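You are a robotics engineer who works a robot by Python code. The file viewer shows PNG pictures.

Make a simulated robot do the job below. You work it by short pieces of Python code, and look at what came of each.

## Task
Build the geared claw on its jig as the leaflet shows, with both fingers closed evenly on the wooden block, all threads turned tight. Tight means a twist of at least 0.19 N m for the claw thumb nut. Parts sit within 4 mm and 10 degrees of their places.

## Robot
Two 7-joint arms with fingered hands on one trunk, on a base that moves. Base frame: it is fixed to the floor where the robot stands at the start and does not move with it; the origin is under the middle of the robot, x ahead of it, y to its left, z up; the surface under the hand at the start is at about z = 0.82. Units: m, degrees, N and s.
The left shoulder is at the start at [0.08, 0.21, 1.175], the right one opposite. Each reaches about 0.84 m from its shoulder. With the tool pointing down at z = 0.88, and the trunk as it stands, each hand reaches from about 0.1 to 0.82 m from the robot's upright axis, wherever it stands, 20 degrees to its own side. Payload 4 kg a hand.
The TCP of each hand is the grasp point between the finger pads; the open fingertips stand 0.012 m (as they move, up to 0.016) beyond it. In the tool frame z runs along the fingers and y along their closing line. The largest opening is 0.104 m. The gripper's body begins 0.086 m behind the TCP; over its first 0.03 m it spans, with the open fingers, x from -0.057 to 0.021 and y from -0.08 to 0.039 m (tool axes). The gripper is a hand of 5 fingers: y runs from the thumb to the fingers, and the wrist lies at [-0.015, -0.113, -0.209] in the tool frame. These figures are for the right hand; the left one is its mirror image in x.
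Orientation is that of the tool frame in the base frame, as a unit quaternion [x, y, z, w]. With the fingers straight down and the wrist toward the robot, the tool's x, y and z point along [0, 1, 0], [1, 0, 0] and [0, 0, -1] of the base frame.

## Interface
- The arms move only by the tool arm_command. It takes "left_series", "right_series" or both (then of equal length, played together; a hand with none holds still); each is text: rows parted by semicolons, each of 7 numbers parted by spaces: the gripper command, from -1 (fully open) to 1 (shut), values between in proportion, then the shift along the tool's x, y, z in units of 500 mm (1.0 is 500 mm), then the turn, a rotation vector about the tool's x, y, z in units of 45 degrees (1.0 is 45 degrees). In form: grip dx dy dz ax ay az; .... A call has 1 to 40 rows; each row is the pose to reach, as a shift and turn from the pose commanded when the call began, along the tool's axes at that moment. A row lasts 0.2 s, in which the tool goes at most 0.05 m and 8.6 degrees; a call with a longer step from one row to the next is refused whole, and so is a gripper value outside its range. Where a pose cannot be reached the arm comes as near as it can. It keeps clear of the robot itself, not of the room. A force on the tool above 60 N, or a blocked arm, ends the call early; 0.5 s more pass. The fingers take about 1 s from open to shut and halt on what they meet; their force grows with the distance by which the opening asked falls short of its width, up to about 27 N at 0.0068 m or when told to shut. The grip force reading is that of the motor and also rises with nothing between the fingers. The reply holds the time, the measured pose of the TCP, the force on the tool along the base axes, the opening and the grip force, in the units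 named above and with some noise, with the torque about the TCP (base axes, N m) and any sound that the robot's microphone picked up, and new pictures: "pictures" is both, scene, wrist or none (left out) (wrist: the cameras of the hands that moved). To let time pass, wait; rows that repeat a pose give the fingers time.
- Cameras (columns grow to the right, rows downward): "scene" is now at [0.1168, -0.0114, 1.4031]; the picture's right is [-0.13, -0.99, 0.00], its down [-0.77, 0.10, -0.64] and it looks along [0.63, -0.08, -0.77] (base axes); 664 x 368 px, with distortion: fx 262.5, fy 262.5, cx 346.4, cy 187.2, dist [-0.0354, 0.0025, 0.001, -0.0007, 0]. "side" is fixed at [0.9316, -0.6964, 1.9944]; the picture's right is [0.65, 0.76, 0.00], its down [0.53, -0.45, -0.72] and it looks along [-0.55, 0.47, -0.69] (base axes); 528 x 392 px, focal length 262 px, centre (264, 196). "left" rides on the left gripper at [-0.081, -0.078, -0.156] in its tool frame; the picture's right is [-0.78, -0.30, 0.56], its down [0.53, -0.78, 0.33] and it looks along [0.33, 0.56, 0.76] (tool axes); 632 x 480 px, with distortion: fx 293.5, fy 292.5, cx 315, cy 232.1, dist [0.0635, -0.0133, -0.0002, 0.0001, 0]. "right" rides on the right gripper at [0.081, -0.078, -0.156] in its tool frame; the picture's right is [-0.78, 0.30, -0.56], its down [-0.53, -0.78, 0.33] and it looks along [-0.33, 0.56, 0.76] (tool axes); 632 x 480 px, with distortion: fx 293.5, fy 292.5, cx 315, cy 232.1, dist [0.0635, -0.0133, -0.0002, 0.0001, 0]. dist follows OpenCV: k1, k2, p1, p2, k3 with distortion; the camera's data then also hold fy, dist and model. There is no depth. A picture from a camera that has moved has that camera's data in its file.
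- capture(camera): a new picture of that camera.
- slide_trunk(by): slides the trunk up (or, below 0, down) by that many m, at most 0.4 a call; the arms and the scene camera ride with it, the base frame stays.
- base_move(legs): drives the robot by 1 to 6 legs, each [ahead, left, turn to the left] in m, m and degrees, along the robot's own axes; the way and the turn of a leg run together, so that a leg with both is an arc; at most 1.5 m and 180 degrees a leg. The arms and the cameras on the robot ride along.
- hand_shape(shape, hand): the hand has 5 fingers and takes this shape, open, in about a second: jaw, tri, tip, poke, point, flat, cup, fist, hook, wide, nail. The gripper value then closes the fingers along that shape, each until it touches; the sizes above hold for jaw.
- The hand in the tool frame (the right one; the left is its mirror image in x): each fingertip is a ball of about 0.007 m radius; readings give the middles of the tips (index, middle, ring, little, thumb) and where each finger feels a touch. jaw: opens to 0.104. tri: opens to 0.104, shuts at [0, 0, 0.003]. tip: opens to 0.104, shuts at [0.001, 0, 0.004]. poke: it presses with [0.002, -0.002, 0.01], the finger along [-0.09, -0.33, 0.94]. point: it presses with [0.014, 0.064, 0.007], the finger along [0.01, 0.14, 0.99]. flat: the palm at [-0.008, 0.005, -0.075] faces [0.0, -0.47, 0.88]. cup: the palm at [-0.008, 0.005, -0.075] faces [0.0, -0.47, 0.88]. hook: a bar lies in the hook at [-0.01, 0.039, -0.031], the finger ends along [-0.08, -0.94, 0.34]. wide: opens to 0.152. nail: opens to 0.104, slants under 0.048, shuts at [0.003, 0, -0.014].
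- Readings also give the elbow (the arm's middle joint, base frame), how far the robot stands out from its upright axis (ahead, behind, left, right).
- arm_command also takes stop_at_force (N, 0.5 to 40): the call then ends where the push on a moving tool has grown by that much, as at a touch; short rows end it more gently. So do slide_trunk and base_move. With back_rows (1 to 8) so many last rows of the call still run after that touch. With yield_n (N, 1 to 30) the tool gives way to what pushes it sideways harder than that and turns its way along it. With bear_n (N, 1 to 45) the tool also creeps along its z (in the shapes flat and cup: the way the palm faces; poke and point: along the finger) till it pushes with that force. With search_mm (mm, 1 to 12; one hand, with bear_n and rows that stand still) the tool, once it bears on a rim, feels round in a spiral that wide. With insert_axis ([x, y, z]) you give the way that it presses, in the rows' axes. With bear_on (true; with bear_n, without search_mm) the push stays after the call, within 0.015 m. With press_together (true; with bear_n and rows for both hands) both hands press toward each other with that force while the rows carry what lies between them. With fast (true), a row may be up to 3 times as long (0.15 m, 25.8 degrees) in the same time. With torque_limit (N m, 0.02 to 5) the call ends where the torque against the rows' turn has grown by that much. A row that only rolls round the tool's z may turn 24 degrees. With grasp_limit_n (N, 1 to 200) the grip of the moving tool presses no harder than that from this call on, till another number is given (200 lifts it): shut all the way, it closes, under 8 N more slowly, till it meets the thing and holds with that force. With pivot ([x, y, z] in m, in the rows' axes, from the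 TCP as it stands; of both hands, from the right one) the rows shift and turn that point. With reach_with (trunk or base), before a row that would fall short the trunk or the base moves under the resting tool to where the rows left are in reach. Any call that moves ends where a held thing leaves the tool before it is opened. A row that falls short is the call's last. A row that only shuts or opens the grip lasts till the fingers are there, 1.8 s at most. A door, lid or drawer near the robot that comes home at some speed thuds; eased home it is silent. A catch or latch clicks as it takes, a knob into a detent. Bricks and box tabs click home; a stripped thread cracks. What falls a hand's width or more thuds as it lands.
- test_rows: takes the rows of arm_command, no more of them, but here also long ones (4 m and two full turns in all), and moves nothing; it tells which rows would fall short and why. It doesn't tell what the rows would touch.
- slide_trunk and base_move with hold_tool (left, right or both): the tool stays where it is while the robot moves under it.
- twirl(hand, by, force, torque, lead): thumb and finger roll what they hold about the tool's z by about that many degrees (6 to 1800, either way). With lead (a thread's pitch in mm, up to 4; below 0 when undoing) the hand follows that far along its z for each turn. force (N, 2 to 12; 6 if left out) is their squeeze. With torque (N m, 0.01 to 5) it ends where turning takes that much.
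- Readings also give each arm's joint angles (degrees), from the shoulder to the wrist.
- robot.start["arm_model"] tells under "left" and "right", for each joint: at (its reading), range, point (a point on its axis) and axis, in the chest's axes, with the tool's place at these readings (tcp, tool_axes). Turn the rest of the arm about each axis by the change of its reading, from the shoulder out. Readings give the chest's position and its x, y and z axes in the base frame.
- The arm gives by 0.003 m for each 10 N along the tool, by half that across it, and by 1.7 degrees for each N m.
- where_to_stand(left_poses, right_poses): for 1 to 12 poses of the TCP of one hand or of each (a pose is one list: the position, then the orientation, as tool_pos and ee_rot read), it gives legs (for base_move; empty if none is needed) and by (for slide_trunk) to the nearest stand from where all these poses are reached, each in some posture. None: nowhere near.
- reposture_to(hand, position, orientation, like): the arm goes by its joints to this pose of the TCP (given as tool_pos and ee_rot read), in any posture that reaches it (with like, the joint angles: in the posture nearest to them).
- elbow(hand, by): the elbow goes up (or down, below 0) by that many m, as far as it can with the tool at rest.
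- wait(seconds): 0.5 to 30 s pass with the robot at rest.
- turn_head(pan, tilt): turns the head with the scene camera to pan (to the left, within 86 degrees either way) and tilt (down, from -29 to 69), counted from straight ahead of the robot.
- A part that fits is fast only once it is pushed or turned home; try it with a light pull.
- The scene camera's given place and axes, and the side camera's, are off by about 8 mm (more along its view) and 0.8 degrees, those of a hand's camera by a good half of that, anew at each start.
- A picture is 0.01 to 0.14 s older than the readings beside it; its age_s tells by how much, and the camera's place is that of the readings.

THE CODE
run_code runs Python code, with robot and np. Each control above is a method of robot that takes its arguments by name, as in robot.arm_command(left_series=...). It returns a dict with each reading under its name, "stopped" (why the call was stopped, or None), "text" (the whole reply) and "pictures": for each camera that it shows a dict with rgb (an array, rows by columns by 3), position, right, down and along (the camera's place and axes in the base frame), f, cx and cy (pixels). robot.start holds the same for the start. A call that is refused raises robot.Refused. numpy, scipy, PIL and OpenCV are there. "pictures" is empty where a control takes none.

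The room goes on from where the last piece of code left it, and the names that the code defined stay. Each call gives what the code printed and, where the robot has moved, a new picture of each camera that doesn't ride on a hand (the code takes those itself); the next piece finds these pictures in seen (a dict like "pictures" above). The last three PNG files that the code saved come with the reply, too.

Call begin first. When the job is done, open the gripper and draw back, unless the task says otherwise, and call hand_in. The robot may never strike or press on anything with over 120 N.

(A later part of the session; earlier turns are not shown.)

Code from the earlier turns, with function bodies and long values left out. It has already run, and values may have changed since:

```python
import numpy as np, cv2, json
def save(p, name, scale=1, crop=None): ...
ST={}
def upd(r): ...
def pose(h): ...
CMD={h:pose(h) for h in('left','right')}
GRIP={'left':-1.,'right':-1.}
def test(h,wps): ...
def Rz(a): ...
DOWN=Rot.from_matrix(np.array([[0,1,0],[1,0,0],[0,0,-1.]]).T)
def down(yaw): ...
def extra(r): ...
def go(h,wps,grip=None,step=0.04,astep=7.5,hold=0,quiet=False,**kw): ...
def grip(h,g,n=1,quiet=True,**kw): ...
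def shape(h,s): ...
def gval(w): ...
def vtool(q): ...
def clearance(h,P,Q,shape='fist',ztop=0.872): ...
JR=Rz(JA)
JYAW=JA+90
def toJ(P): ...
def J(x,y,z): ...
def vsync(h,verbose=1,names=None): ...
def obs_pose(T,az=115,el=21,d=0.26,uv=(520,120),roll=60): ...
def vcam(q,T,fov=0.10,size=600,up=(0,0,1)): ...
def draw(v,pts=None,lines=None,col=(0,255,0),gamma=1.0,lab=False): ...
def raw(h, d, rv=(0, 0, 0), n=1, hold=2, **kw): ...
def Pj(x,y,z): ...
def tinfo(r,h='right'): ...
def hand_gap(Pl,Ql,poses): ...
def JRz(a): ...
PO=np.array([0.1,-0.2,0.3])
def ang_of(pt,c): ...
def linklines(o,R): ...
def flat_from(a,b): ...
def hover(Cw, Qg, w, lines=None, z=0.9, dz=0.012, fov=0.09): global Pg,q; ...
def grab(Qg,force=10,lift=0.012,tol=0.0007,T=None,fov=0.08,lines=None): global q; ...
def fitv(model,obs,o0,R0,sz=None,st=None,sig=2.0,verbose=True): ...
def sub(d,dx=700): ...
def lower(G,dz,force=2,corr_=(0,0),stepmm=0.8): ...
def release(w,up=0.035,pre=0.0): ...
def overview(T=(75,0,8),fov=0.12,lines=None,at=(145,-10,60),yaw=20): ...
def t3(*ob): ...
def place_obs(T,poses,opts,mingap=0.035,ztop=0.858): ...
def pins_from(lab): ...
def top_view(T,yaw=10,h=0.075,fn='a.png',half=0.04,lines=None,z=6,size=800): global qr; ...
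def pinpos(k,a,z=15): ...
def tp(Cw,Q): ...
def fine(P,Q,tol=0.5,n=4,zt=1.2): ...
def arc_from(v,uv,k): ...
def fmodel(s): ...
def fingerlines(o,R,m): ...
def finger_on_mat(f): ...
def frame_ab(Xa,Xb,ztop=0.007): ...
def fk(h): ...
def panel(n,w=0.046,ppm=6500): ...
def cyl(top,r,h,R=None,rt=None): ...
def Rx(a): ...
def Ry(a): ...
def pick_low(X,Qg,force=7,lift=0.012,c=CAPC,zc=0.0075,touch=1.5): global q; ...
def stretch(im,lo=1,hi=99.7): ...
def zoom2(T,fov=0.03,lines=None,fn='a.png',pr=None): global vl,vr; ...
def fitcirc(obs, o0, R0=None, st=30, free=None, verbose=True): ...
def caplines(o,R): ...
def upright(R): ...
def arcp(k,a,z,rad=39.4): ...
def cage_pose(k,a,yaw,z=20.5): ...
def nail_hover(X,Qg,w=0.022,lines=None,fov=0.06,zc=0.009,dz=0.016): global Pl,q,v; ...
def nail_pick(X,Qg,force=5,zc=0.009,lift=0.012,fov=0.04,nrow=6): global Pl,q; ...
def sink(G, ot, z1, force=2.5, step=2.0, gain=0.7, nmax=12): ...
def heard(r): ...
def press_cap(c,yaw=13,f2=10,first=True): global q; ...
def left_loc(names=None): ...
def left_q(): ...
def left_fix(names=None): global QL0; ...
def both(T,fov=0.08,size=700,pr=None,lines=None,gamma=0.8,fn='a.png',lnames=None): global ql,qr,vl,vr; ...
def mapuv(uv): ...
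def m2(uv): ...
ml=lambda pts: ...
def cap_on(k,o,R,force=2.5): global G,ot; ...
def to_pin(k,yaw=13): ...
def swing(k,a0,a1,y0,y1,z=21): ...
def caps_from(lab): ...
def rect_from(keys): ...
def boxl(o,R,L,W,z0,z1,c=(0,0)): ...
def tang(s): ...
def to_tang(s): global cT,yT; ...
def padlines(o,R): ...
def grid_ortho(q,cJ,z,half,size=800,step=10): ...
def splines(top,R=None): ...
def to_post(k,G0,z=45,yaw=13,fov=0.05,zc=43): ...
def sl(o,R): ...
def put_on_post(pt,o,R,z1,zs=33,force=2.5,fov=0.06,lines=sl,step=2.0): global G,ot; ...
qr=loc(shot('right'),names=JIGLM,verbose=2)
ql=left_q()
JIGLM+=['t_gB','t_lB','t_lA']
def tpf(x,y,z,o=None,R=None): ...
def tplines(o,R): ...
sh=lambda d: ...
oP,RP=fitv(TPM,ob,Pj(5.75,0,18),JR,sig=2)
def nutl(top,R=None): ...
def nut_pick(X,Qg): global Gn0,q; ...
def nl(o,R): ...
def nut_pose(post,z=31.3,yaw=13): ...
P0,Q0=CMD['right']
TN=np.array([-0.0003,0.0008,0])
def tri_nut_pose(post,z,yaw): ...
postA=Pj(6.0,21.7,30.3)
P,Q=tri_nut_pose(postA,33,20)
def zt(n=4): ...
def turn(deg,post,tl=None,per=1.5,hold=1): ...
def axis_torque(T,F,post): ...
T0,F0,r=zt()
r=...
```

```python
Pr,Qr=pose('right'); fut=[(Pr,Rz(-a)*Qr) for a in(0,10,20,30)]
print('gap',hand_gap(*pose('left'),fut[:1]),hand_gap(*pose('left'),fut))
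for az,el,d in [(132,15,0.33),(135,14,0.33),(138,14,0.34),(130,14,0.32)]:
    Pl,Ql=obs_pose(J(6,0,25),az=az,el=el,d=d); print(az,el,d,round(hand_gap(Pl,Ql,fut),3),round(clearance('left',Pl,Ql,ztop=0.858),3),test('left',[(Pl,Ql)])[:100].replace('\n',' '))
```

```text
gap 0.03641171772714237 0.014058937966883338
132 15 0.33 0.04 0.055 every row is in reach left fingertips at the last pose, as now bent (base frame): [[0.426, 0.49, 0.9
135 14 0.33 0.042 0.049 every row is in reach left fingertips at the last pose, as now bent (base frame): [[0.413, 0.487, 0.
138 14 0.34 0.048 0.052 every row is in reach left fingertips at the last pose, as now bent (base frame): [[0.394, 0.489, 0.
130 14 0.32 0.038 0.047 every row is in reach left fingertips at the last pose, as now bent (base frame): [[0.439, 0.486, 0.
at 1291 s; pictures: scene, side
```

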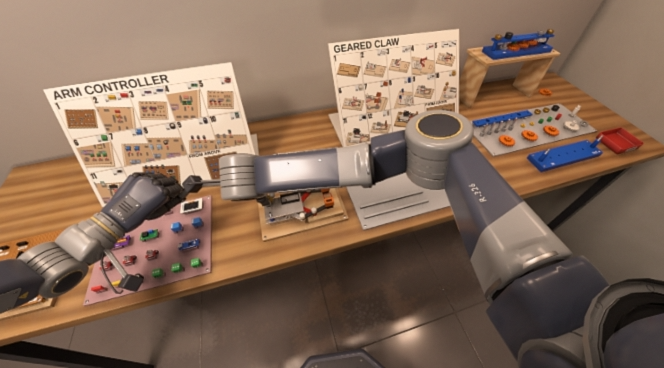

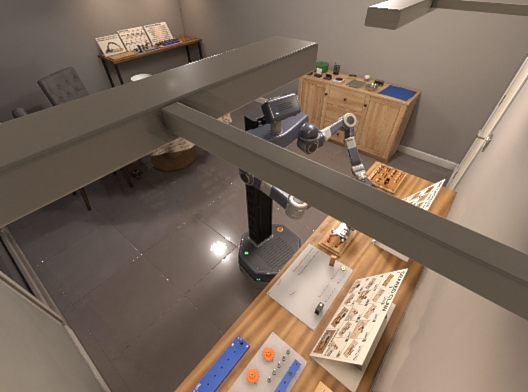

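```python
def retighten(post,yaw0,yaw_min,target=0.25,z=28.6,force=24):
    r=grip('right',gval(0.028),2); print(tinfo(r)[:20])
    r=raw('right',np.array([0,0,0.003]),n=2,hold=0)
    q=vsync('right',names=JIGLM,verbose=0)
    P,Q=tri_nut_pose(post,z+3,yaw0); P=P-Q.apply([0,0.001,0])
    go('right',[(P,Q)],hold=2,quiet=True,step=0.004,astep=5)
    q=fine(P,Q,tol=0.7,n=3,zt=0.8)
    r=raw('right',np.array([0,0,-0.003]),n=6,hold=1,stop_at_force=2); print(r['stopped'] and 'stop')
    q=vsync('right',names=JIGLM,verbose=0); print(np.round(toJ(CMD['right'][0])-PO,1))
    Tf,Ff,r=zt(4); print('free',np.round(Tf,3))
    r=grip('right',1,4,grasp_limit_n=force); print(tinfo(r))
    while True:
        yaw=(pose('right')[1]*DOWN.inv()).as_euler('ZYX',degrees=True)[0]-JYAW
        if yaw<yaw_min+3: print('range end'); return False
        r=turn(4,post,tl=0.2); ex=[e for e in extra(r) if 'joints' not in e]
        T,F,r=zt(3); tz=axis_torque(T,F,post)-Tf[2]; print('yaw',round(yaw-4,1),'Tz',round(tz,3),np.round(F,1),ex,tinfo(r)[:18])
        if tz>target or ex: return True
retighten(postA,38,-10)
both(postA,0.05); zoom2(np.r_[postA[:2],Pj(0,0,24)[2]],0.06)
```

```text
open 28.2 gf 0.0 tip
  fine [-0.6  0.3  0.3] 2
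None
[ 4.9 20.7 29.2]
free [0.002 0.002 0.002]
open 11.3 gf 24.1 tips [[9.2, 12.6, 3.0], [-8.3, 14.7, 3.7], [-1.5, -12.6, 3.6]] touch ['right_touch: [[0.0051, 0.0089, 0.0031], [-0.0058, 0.011, 0.004], -, -, [-0.0002, -0.0069, 0.0031]]']
yaw 33.8 Tz 0.067 [-2.7 -0.5  1.4] [] open 10.5 gf 24.2 
yaw 30.2 Tz 0.136 [-3.9  0.6  0.3] [] open 10.8 gf 23.9 
yaw 26.2 Tz 0.166 [-3.7  2.1  1.1] [] open 10.9 gf 24.5 
yaw 22.6 Tz 0.138 [-3.6  0.7  1.1] [] open 10.8 gf 24.5 
yaw 18.3 Tz 0.189 [-2.4  1.9  0.8] [] open 10.8 gf 24.0 
yaw 14.3 Tz 0.213 [-2.7  4.5  1.2] [] open 10.7 gf 24.2 
yaw 10.6 Tz 0.062 [5.1 9.8 0.6] [] open 8.9 gf 24.2 t
yaw 6.4 Tz 0.078 [6.5 9.5 2.1] [] open 7.4 gf 24.1 t
yaw 2.2 Tz 0.115 [7.6 9.6 0.5] [] open 7.3 gf 24.3 t
yaw -1.9 Tz 0.128 [7.7 9.6 2. ] [] open 7.2 gf 23.7 t
yaw -5.8 Tz 0.129 [ 8.9 11.2  1.4] [] open 6.7 gf 23.9 t
yaw -9.7 Tz 0.141 [8.5 8.5 2. ] [] open 6.7 gf 23.9 t
range end
right n=13 med=0.22 d=[ 0.7  0.8 -0.2] [ 0.02 -0.09  0.01] 
left fixed: n=9 med err [ 0.19 -0.74]
tool J [ 4.4 27.4 31.3]
at 1326 s; pictures: scene, side, a.png
```

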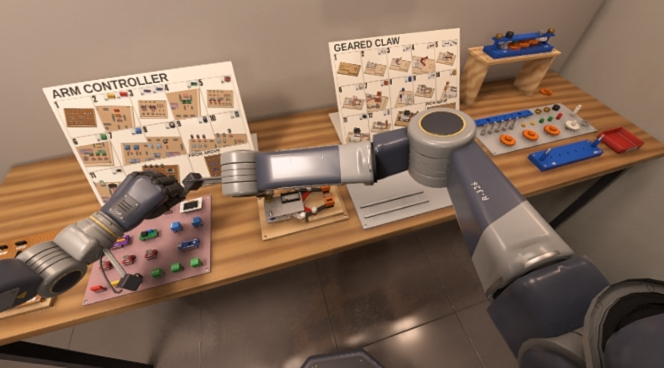

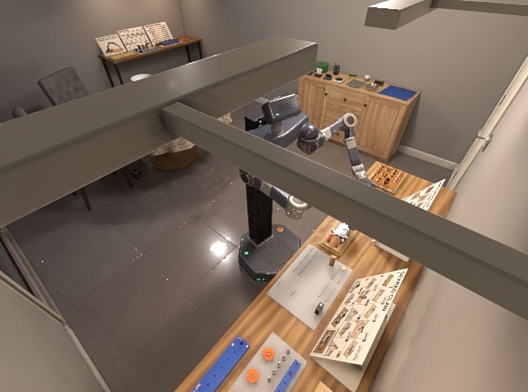

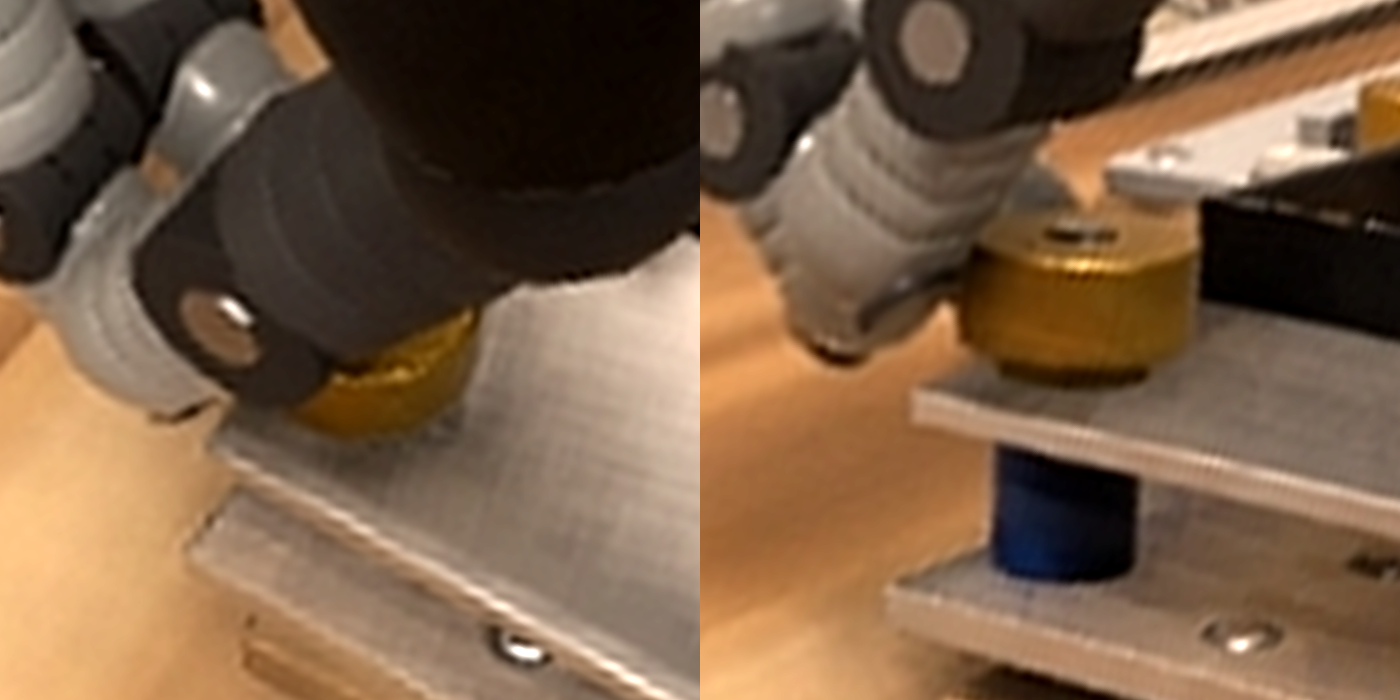

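```python
print(ST['text'][:1400])
Pv,Qv=vtool(qr)
for n_,t_ in zip(('index','middle','ring','little','thumb'),ST['right_fingertips']): print(n_,np.round(toJ(Pv+Qv.apply(t_))-PO,1))
print('F jig',JR.inv().apply(ST['right_force']))
zoom2(Pj(30,5,18),0.13)
```

```text
clock: 1325.7
left_tool_pos: [0.5168, 0.4423, 0.9453]
left_ee_rot: [0.836, 0.299, 0.38, 0.26]
left_force: [-0.1, 0.1, 1.3]
left_mean force: [-0.37, 0.2, 0.11]
left_ft_torque: [-0.05, 0.0, 0.0]
left_opening: 0.0
left_grasp_force: 0.0
left_shape: fist
left_fingertips: [[-0.0052, -0.0053, -0.0581], [0.0101, -0.0076, -0.0586], [0.0247, -0.009, -0.0637], [0.0375, -0.0105, -0.0666], [-0.019, 0.0174, -0.0202]]
left_joint angles: [78.6, 97.7, -134.9, 98.4, -115.9, -45.4, 170.5]
left_elbow: [0.1246, 0.6477, 1.2119]
right_tool_pos: [0.5239, 0.2711, 0.8752]
right_ee_rot: [0.708, 0.707, 0.005, 0.001]
right_force: [8.7, 8.6, 2.2]
right_mean force: [7.65, 8.79, 2.32]
right_ft_torque: [0.01, -0.01, 0.12]
right_opening: 0.0067
right_grasp_force: 23.9
right_shape: tri
right_fingertips: [[0.0089, 0.0093, 0.0034], [-0.0094, 0.0099, 0.0028], [-0.0253, -0.004, -0.0667], [-0.0358, -0.0061, -0.0699], [0.0116, 0.0049, -0.0036]]
right_touch: [-, [-0.0086, 0.0051, 0.003], -, -, -]
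right_joint angles: [-8.0, 83.9, -97.6, 72.2, 48.2, -76.9, 88.9]
right_elbow: [0.3793, -0.0451, 1.1309]
right joints allow a turn about the tool's z of: [70.0, -130.0]
trunk travel left (down, up): [-0.537, 0.303]
robot x, y, heading: [0.0006, 0.1465, -0.4]
stands out: [0.576, 0.27, 0.568, 0.28]
chest position: [0.0048, 0.1466, 1.1602]
chest axes: [[1.0, 0.0013, -0.0036], [-0.0013, 1.0, -0.0029], [0.0036, 0.0029, 1.0]]
head pa
index [-2.9 38.3 27.7]
middle [15.3 35.8 28.2]
ring [29.  18.8 97.5]
little [ 39.   14.9 100.6]
thumb [-6.2 34.4 34.7]
F jig [-7.0148 10.0221  2.2   ]
at 1326 s; pictures: a.png
```

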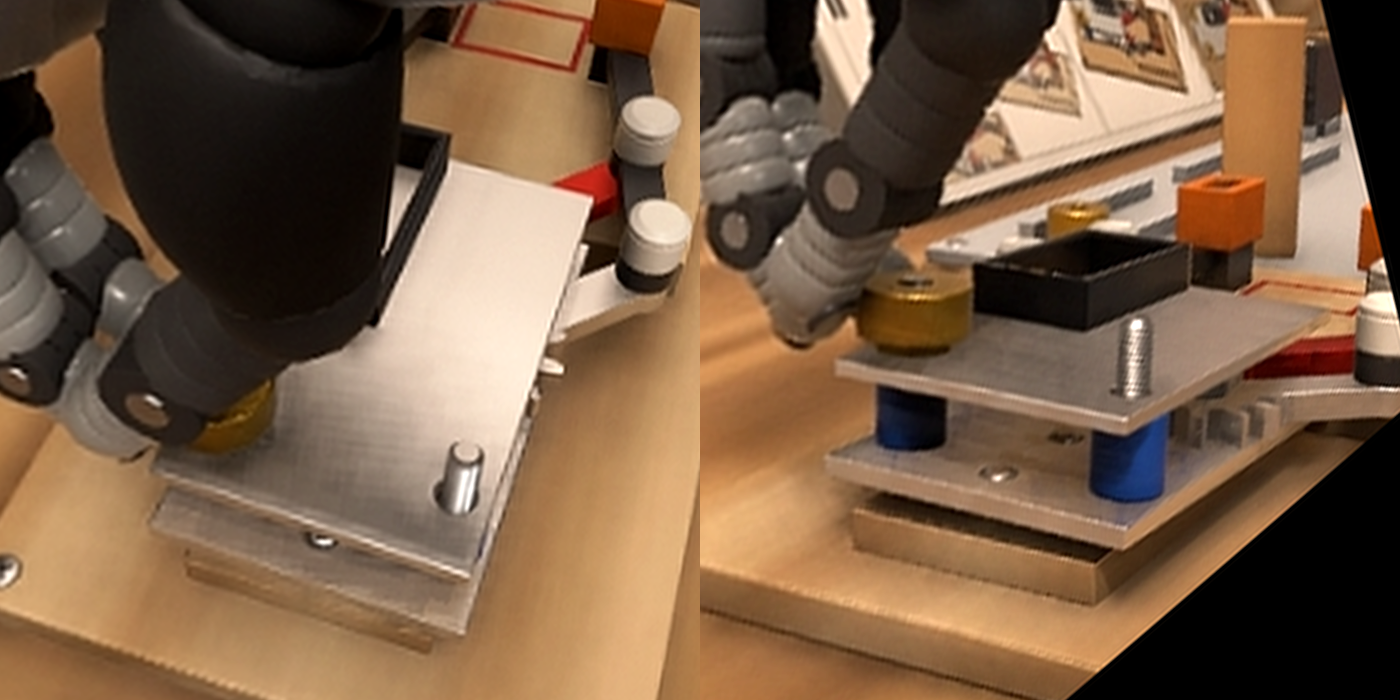

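```python
import inspect
r=upd(robot.wait(seconds=0.5)); print(r['text'])
both(J(15,10,15),fov=0.14,size=800)
```

```text
clock: 1326.2
left_tool_pos: [0.5168, 0.4424, 0.9453]
left_ee_rot: [0.836, 0.299, 0.38, 0.26]
left_force: [1.2, -0.4, 0.7]
left_mean force: [-0.44, -0.19, -0.16]
left_ft_torque: [-0.01, 0.01, 0.0]
left_opening: 0.0
left_grasp_force: 0.0
left_shape: fist
left_fingertips: [[-0.0052, -0.0053, -0.0581], [0.0101, -0.0076, -0.0586], [0.0247, -0.009, -0.0637], [0.0375, -0.0105, -0.0666], [-0.019, 0.0174, -0.0202]]
left_joint angles: [78.6, 97.7, -134.9, 98.4, -115.9, -45.4, 170.5]
left_elbow: [0.1246, 0.6477, 1.2119]
right_tool_pos: [0.5239, 0.2711, 0.8752]
right_ee_rot: [0.708, 0.707, 0.005, 0.001]
right_force: [8.6, 7.6, 2.4]
right_mean force: [8.32, 8.08, 2.06]
right_ft_torque: [0.02, -0.03, 0.06]
right_opening: 0.0067
right_grasp_force: 24.1
right_shape: tri
right_fingertips: [[0.0089, 0.0093, 0.0034], [-0.0094, 0.0099, 0.0028], [-0.0253, -0.004, -0.0667], [-0.0358, -0.0061, -0.0699], [0.0116, 0.0049, -0.0036]]
right_touch: [-, [-0.0074, 0.0052, 0.0035], -, -, -]
right_joint angles: [-8.0, 83.9, -97.6, 72.2, 48.2, -76.9, 88.9]
right_elbow: [0.3793, -0.0451, 1.1309]
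trunk travel left (down, up): [-0.537, 0.303]
robot x, y, heading: [0.0006, 0.1465, -0.4]
stands out: [0.576, 0.27, 0.568, 0.28]
chest position: [0.0048, 0.1466, 1.1602]
chest axes: [[1.0, 0.0013, -0.0036], [-0.0013, 1.0, -0.0029], [0.0036, 0.0029, 1.0]]
head pan, tilt: [-7.5, 50.4]
right n=13 med=0.21 d=[ 0.8  0.8 -0.2] [ 0.02 -0.09  0.01] 
left fixed: n=9 med err [ 0.17 -0.75]
tool J [ 4.5 27.5 31.3]
at 1326 s; pictures: scene, side, a.png
```

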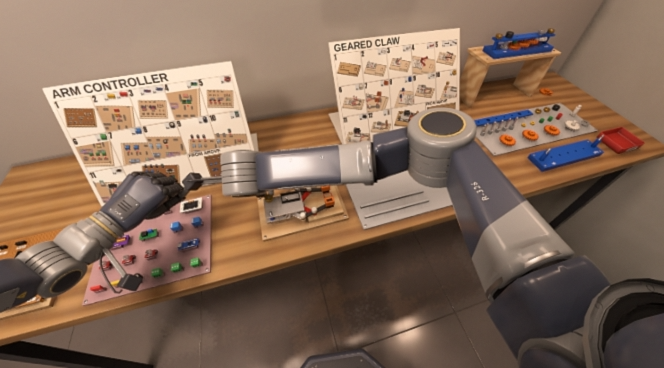

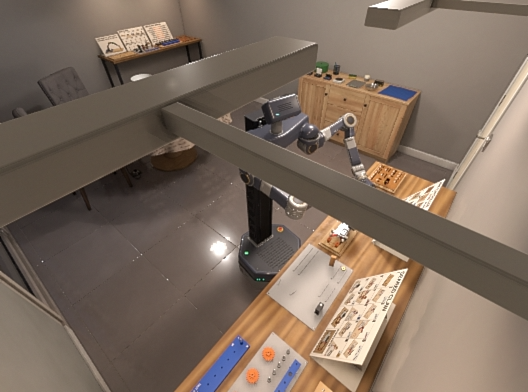

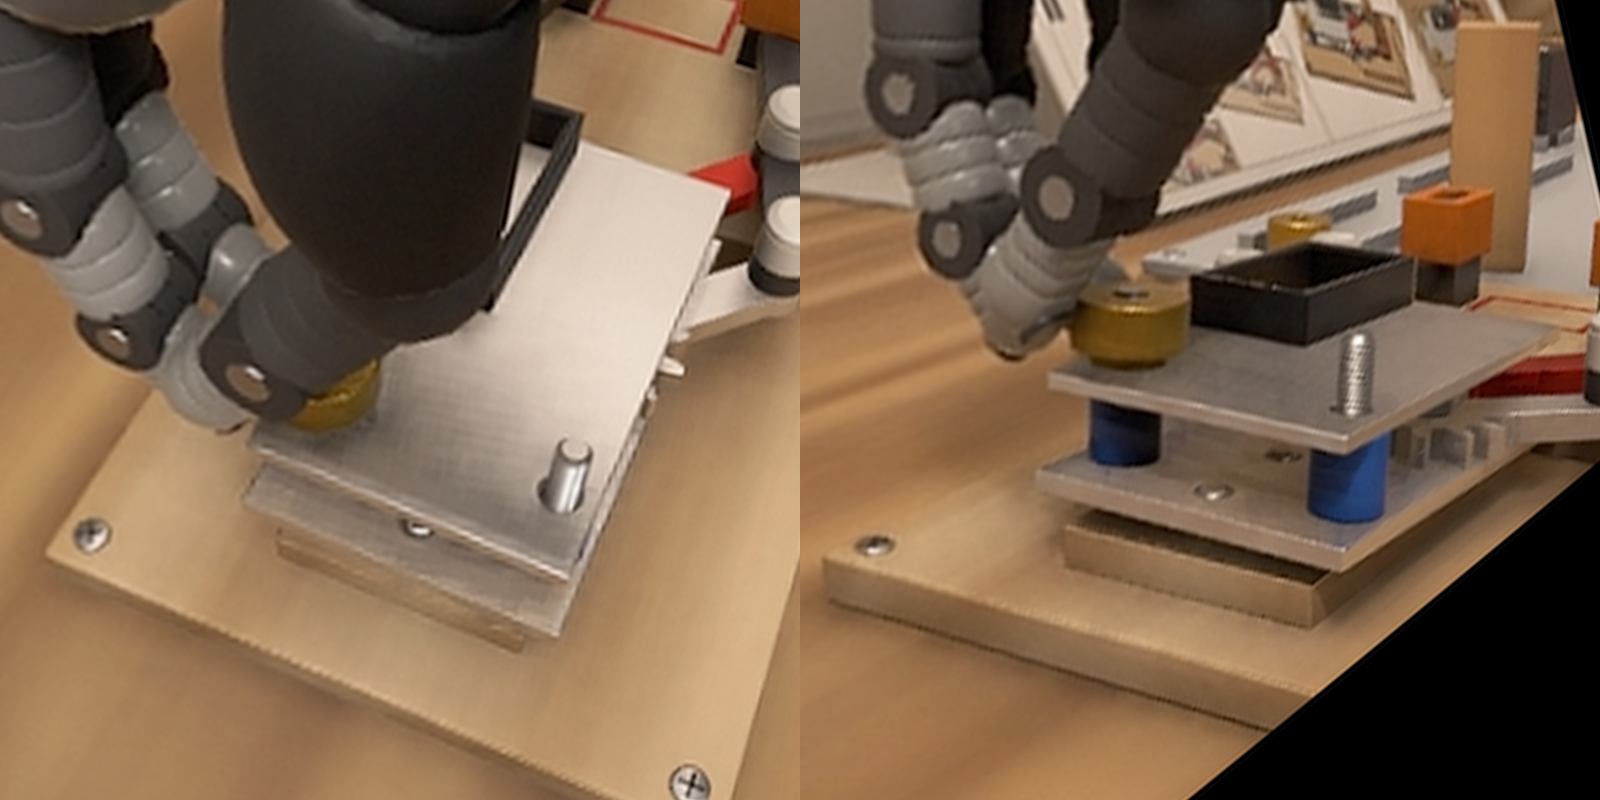

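```python
r=grip('right',1,3,grasp_limit_n=4); print(tinfo(r),r['right_mean force'])
CMD['right']=pose('right')
def jf(F): return np.round(JR.inv().apply(F),1) if hasattr(JR,'inv') else np.round(JR.T@np.array(F),1)
print(type(JR))
for i in range(4):
    d=JRz.apply([-0.6,0.8,0])*0.0015 if hasattr(JRz,'apply') else None
    r=raw('right',d,n=2,hold=2)
    print(i,jf(r['right_mean force']),tinfo(r),[e for e in extra(r)])
both(J(15,10,15),fov=0.14,size=800)
```

```text
open 6.6 gf 4.7 tips [[7.6, 10.8, 4.3], [-8.9, 10.2, 3.4], [11.0, 5.5, -1.9]] touch ['right_touch: [-, [-0.0076, 0.0046, 0.0034], -, -, [0.006, 0.0014, 0.0009]]'] [8.15, 8.7, 3.07]
<class 'scipy.spatial.transform._rotation.Rotation'>
Traceback (most recent call last):
  File "code218", line 8, in <module>
    r=raw('right',d,n=2,hold=2)
  File "code38", line 6, in raw
    P,Q=CMD[h]; dl=Q.inv().apply(d); rl=Q.inv().apply(rv)
                   ~~~~~~~~~~~~~^^^
IndexError: tuple index out of range
at 1327 s; pictures: scene, side
```

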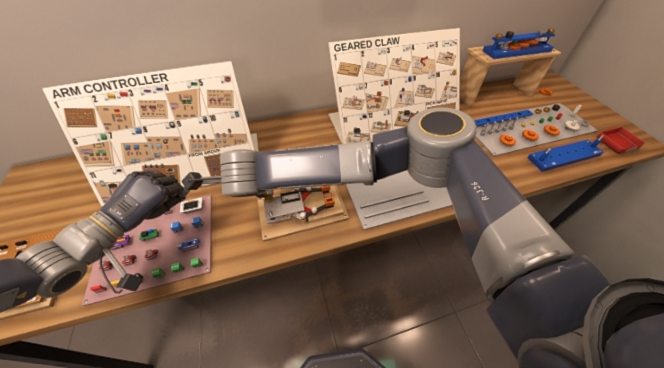

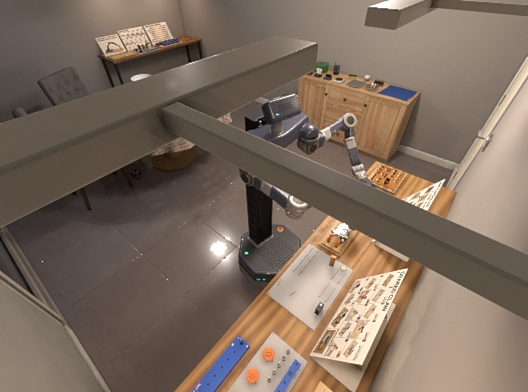

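```python
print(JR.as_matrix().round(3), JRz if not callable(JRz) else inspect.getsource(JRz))
def jf(F): return np.round(JR.inv().apply(F),1)
for i in range(4):
    d=JR.apply([-0.6,0.8,0])*0.0015; d[2]=0
    r=raw('right',d,n=2,hold=2)
    print(i,jf(r['right_mean force']),tinfo(r),[e for e in extra(r)])
both(J(15,10,15),fov=0.14,size=800)
```

```text
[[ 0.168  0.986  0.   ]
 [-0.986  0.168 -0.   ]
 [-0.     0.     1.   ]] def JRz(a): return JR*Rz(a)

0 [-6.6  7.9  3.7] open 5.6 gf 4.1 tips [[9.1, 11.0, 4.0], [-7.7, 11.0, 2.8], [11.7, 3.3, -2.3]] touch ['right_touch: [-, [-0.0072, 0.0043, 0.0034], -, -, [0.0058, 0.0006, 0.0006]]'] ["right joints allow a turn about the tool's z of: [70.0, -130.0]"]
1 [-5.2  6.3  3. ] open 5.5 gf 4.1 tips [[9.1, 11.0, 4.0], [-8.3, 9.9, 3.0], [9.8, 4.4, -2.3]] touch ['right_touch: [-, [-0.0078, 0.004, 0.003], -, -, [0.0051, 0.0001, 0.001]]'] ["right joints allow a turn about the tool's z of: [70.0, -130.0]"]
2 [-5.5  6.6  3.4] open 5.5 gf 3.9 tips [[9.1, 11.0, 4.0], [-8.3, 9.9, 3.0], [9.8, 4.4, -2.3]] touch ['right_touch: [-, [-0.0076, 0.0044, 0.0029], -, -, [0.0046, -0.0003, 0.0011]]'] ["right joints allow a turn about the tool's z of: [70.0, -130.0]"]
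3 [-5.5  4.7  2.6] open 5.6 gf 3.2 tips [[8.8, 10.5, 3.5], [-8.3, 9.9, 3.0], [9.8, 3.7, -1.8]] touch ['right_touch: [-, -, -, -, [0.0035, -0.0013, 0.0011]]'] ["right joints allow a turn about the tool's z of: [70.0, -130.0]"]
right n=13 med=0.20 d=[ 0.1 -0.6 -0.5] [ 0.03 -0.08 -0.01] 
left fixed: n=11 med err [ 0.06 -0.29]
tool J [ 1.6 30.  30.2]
at 1331 s; pictures: scene, side, a.png
```

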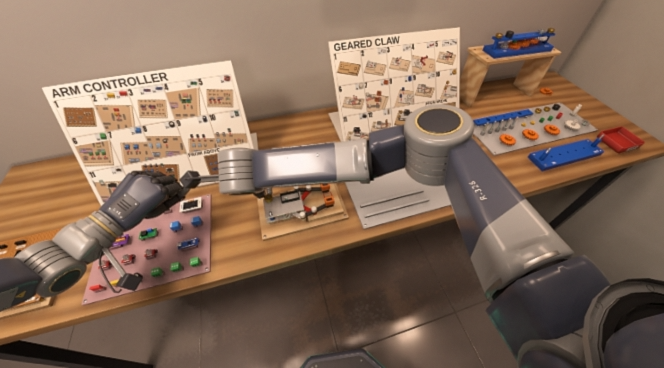

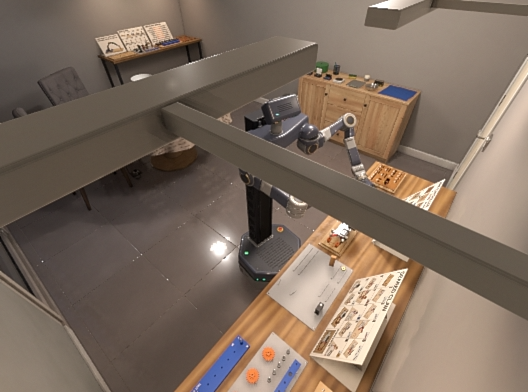

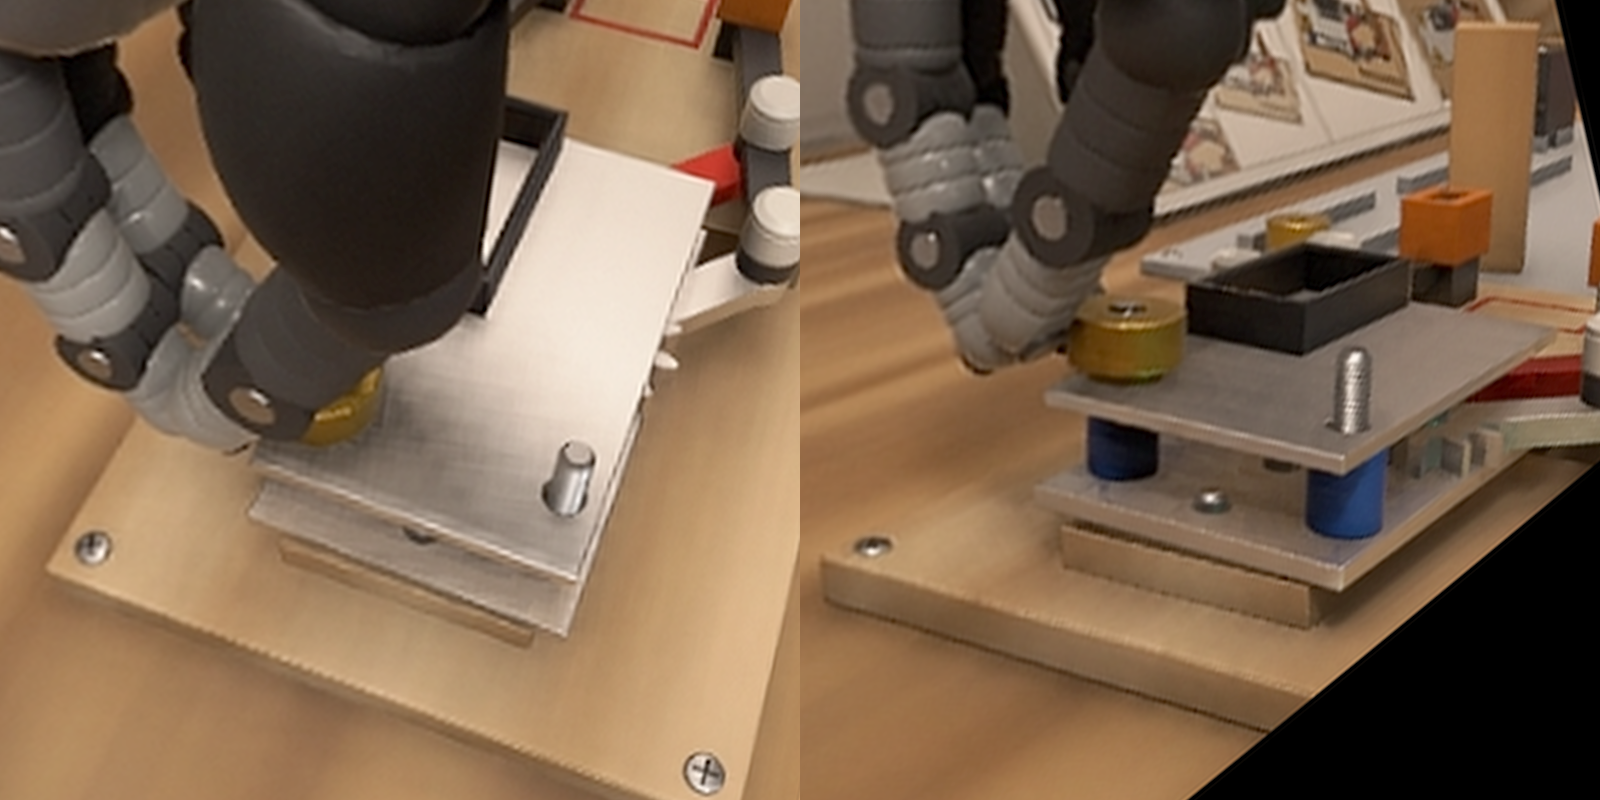

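```python
for i in range(6):
    d=JR.apply([-0.65,0.65,0.4])*0.002
    r=raw('right',d,n=2,hold=2)
    F=jf(r['right_mean force'])
    print(i,F,tinfo(r))
both(J(15,10,15),fov=0.14,size=800)
```

```text
0 [-5.3  4.7  1. ] open 5.6 gf 3.9 tips [[8.8, 10.5, 3.5], [-8.3, 9.9, 3.0], [7.7, 2.3, -1.2]] touch ['right_touch: [-, -, -, -, [0.0041, -0.0019, 0.0008]]']
Traceback (most recent call last):
  File "code220", line 5, in <module>
    F=jf(r['right_mean force'])
         ~^^^^^^^^^^^^^^^^^^^^
KeyError: 'right_mean force'
at 1333 s; pictures: scene, side
```

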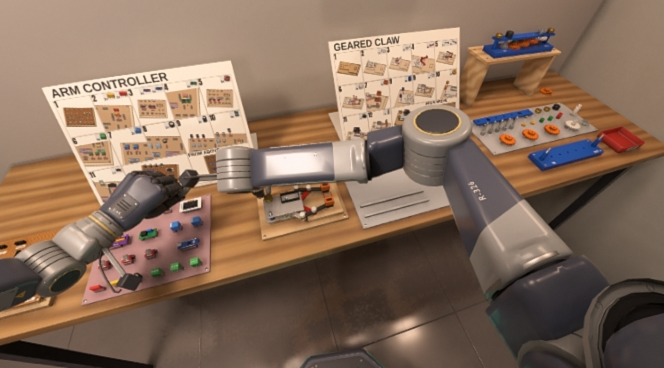

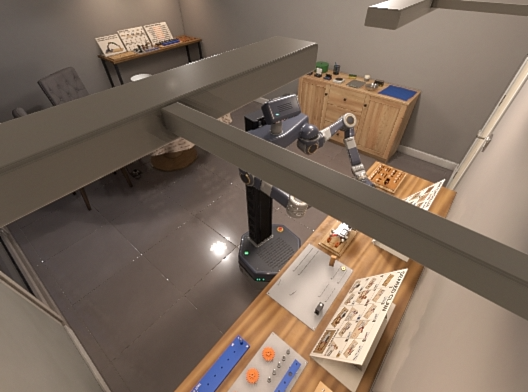

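```python
print(r['stopped']); print(extra(r)); print(tinfo(r), jf(r['right_force']))
both(J(15,10,15),fov=0.14,size=800)
```

```text
stopped in row 3 (right hand): the held thing left the tool; the commanded pose is now the measured one
["right joints allow a turn about the tool's z of: [70.0, -130.0]", 'stopped in row 3 (right hand): the held thing left the tool; the commanded pose is now the measured one']
open 5.5 gf 3.8 tips [[8.8, 10.5, 3.5], [-8.3, 9.9, 3.0], [5.9, 1.7, -0.9]] touch ['right_touch: [-, -, -, -, [0.0012, -0.0039, 0.0015]]'] [-5.5  2.6 -1.4]
right n=12 med=0.30 d=[ 0.8 -1.   0.3] [ 0.01 -0.04  0.07] 
left fixed: n=12 med err [ 0.06 -0.41]
tool J [-0.4 32.6 31.5]
at 1333 s; pictures: a.png
```

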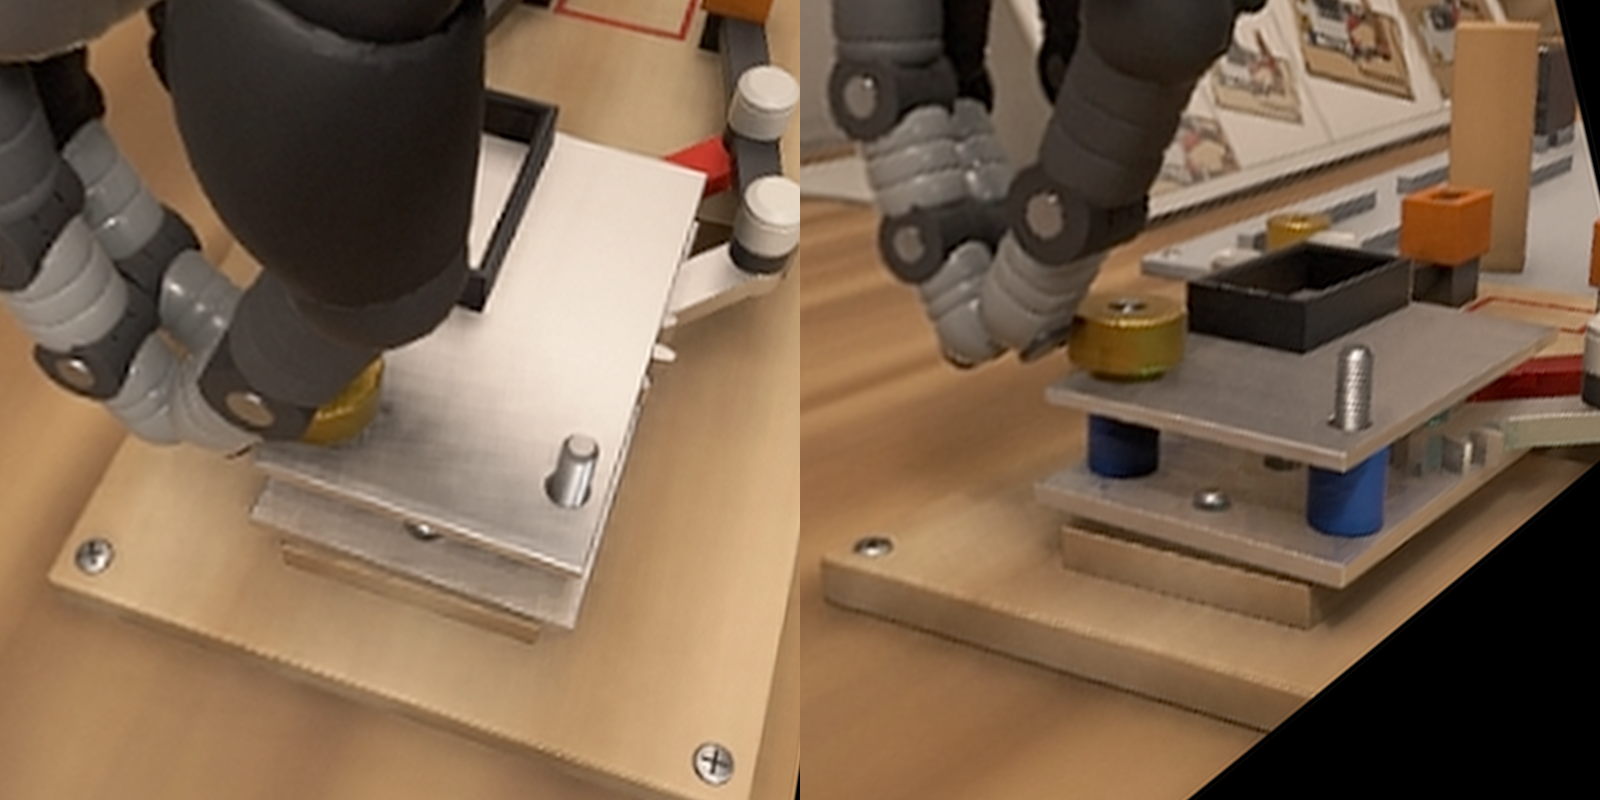

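```python
def mf(r,h='right'): return np.array(r.get(h+'_mean force',r[h+'_force']))
CMD['right']=pose('right')
for i in range(8):
    d=JR.apply([-0.65,0.75,0.0])*0.002
    r=raw('right',d,n=2,hold=2)
    if r['stopped']: CMD['right']=pose('right')
    F=jf(mf(r))
    print(i,F,tinfo(r),r['stopped'])
    if np.linalg.norm(F)<1.0: break
both(J(15,10,15),fov=0.14,size=800)
```

```text
0 [-3.7  2.3 -0.4] open 3.6 gf 3.9 tips [[7.8, 9.5, 4.0], [-8.3, 9.2, 3.6], [4.7, -0.1, 0.8]] touch ['right_touch: [-, -, -, -, [0.0014, -0.0049, 0.003]]'] None
1 [-3.5  1.1  0.3] open 2.5 gf 4.0 tips [[9.0, 8.9, 3.9], [-8.2, 8.2, 3.3], [4.4, -1.2, 0.6]] touch ['right_touch: [-, -, -, -, [0.0001, -0.0051, 0.0033]]'] None
2 [-2.3  0.6 -0.7] open 2.9 gf 4.2 tips [[8.5, 7.6, 2.6], [-8.2, 8.2, 3.3], [3.7, -2.6, 1.3]] touch ['right_touch: [-, -, -, -, [-0.0011, -0.0061, 0.0026]]'] None
3 [-1.   0.3 -0.2] open 2.9 gf 3.5 tips [[8.5, 7.6, 2.6], [-8.2, 8.2, 3.3], [2.0, -1.7, 0.6]] touch ['right_touch: [-, -, -, -, [-0.0018, -0.0055, 0.0033]]'] None
4 [-0.4 -0.  -0.5] open 2.4 gf 4.1 tips [[8.2, 6.4, 2.3], [-8.2, 8.2, 3.3], [2.0, -1.7, 0.6]] touch ['right_touch: [-, -, -, -, [-0.0014, -0.0041, 0.0031]]'] None
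right n=13 med=0.40 d=[ 0.4 -0.5 -0.3] [ 0.01 -0.    0.04] 
left fixed: n=15 med err [ 0.   -0.23]
tool J [-5.5 37.2 31.2]
at 1338 s; pictures: scene, side, a.png
```

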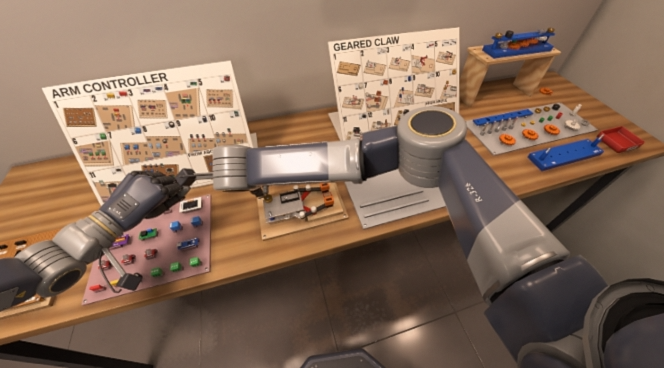

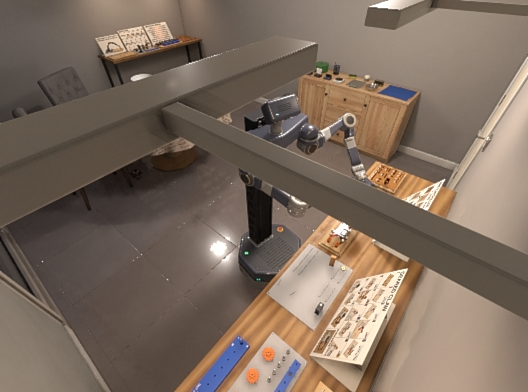

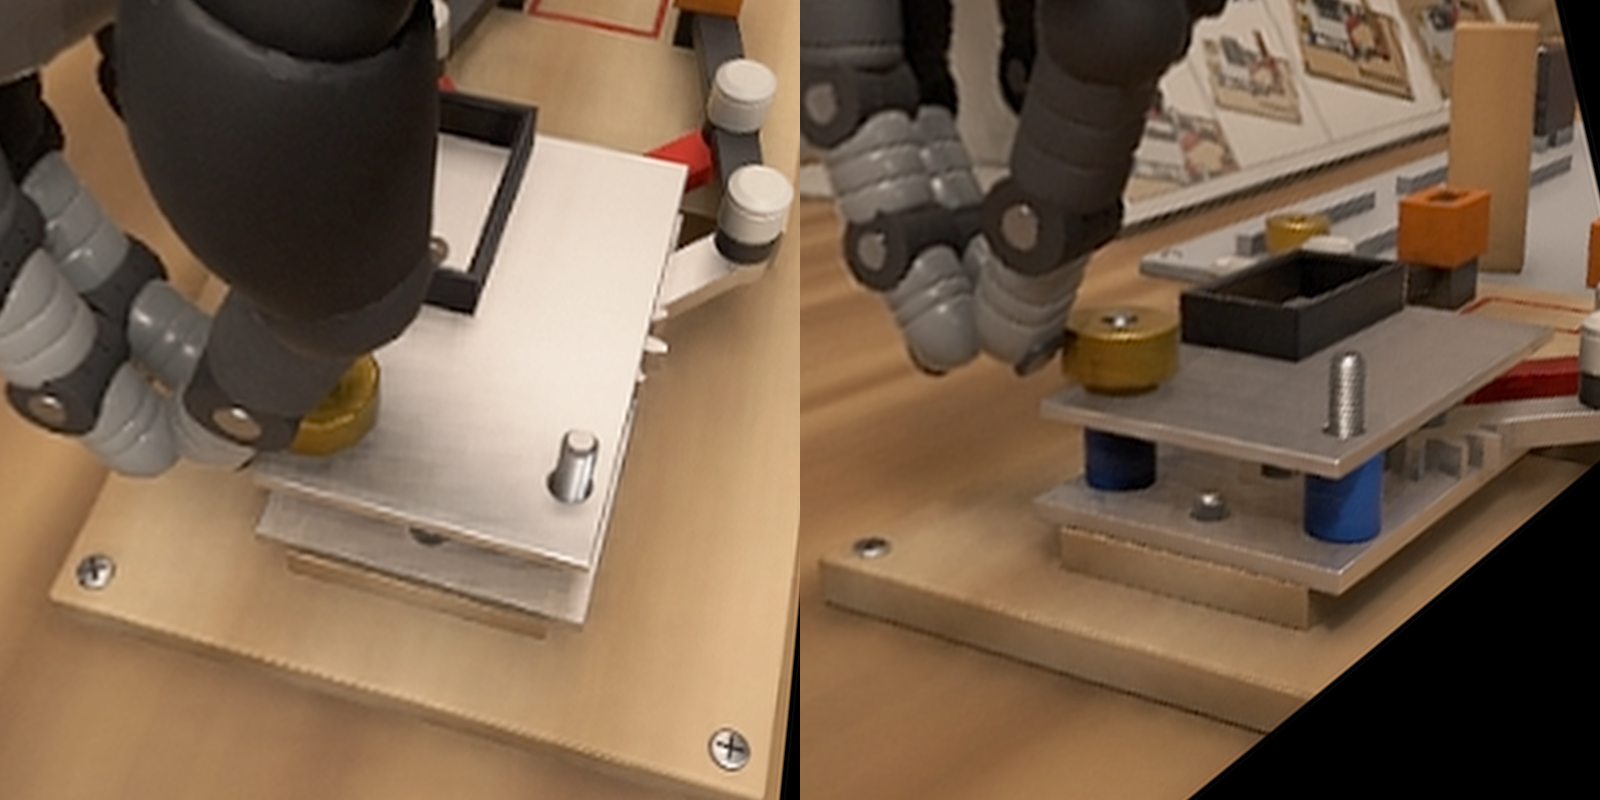

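```python
r=raw('right',JR.apply([-0.5,0.85,0.0])*0.006,n=3,hold=2); print(jf(mf(r)),tinfo(r))
r=raw('right',np.array([0,0,0.035]),n=7,hold=2); print(jf(mf(r)),tinfo(r))
r=grip('right',gval(0.03),3,grasp_limit_n=200); print(tinfo(r))
```

```text
[ 0.2  0.3 -0.5] open 0.0 gf 4.3 tips [[7.9, 3.6, 3.5], [-8.7, 5.1, 4.7], [1.3, -3.4, 3.0]] touch []
[-0.5  0.1  0.5] open 0.0 gf 4.3 tips [[7.9, 3.6, 3.5], [-8.7, 5.1, 4.7], [1.3, -3.4, 3.0]] touch []
open 30.3 gf 0.0 tips [[8.5, 21.3, 3.7], [-9.7, 22.4, 4.6], [0.1, -23.4, 2.8]] touch []
at 1343 s; pictures: scene, side
```

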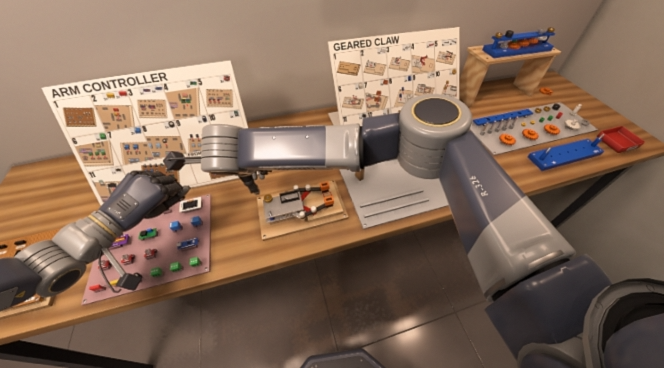

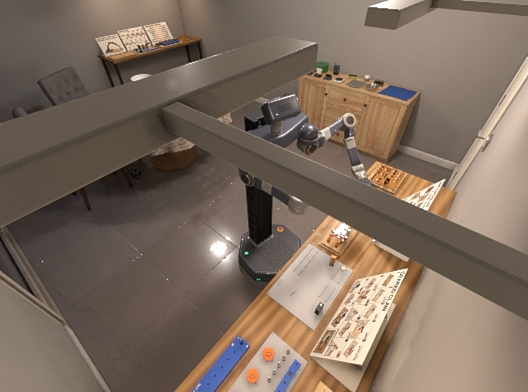

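```python
CMD['right']=pose('right')
overview(T=(80,0,12),fov=0.2,lines=tplines(oP,RP),at=(145,-10,70),yaw=20)
i1=draw(vcam(qr,J(40,0,12),0.13,800),None,tplines(oP,RP),gamma=0.8); i2=draw(vcam(qr,J(115,0,12),0.13,800),gamma=0.8)
save(np.hstack([i1,i2]),'b.png')
i1=draw(vcam(ql,J(6,0,12),0.08,800),None,None,gamma=0.8); i2=draw(vcam(ql,J(70,0,12),0.1,800),gamma=0.8)
save(np.hstack([i1,i2]),'c.png')
```

```text
right n=9 med=0.36 d=[ 0.5 -0.2  0. ] [ 0.02 -0.02  0.04] 
left fixed: n=14 med err [-0.03 -0.37]
tool J [142.9 -10.6  66.3]
at 1345 s; pictures: scene, side, a.png, b.png, c.png
```

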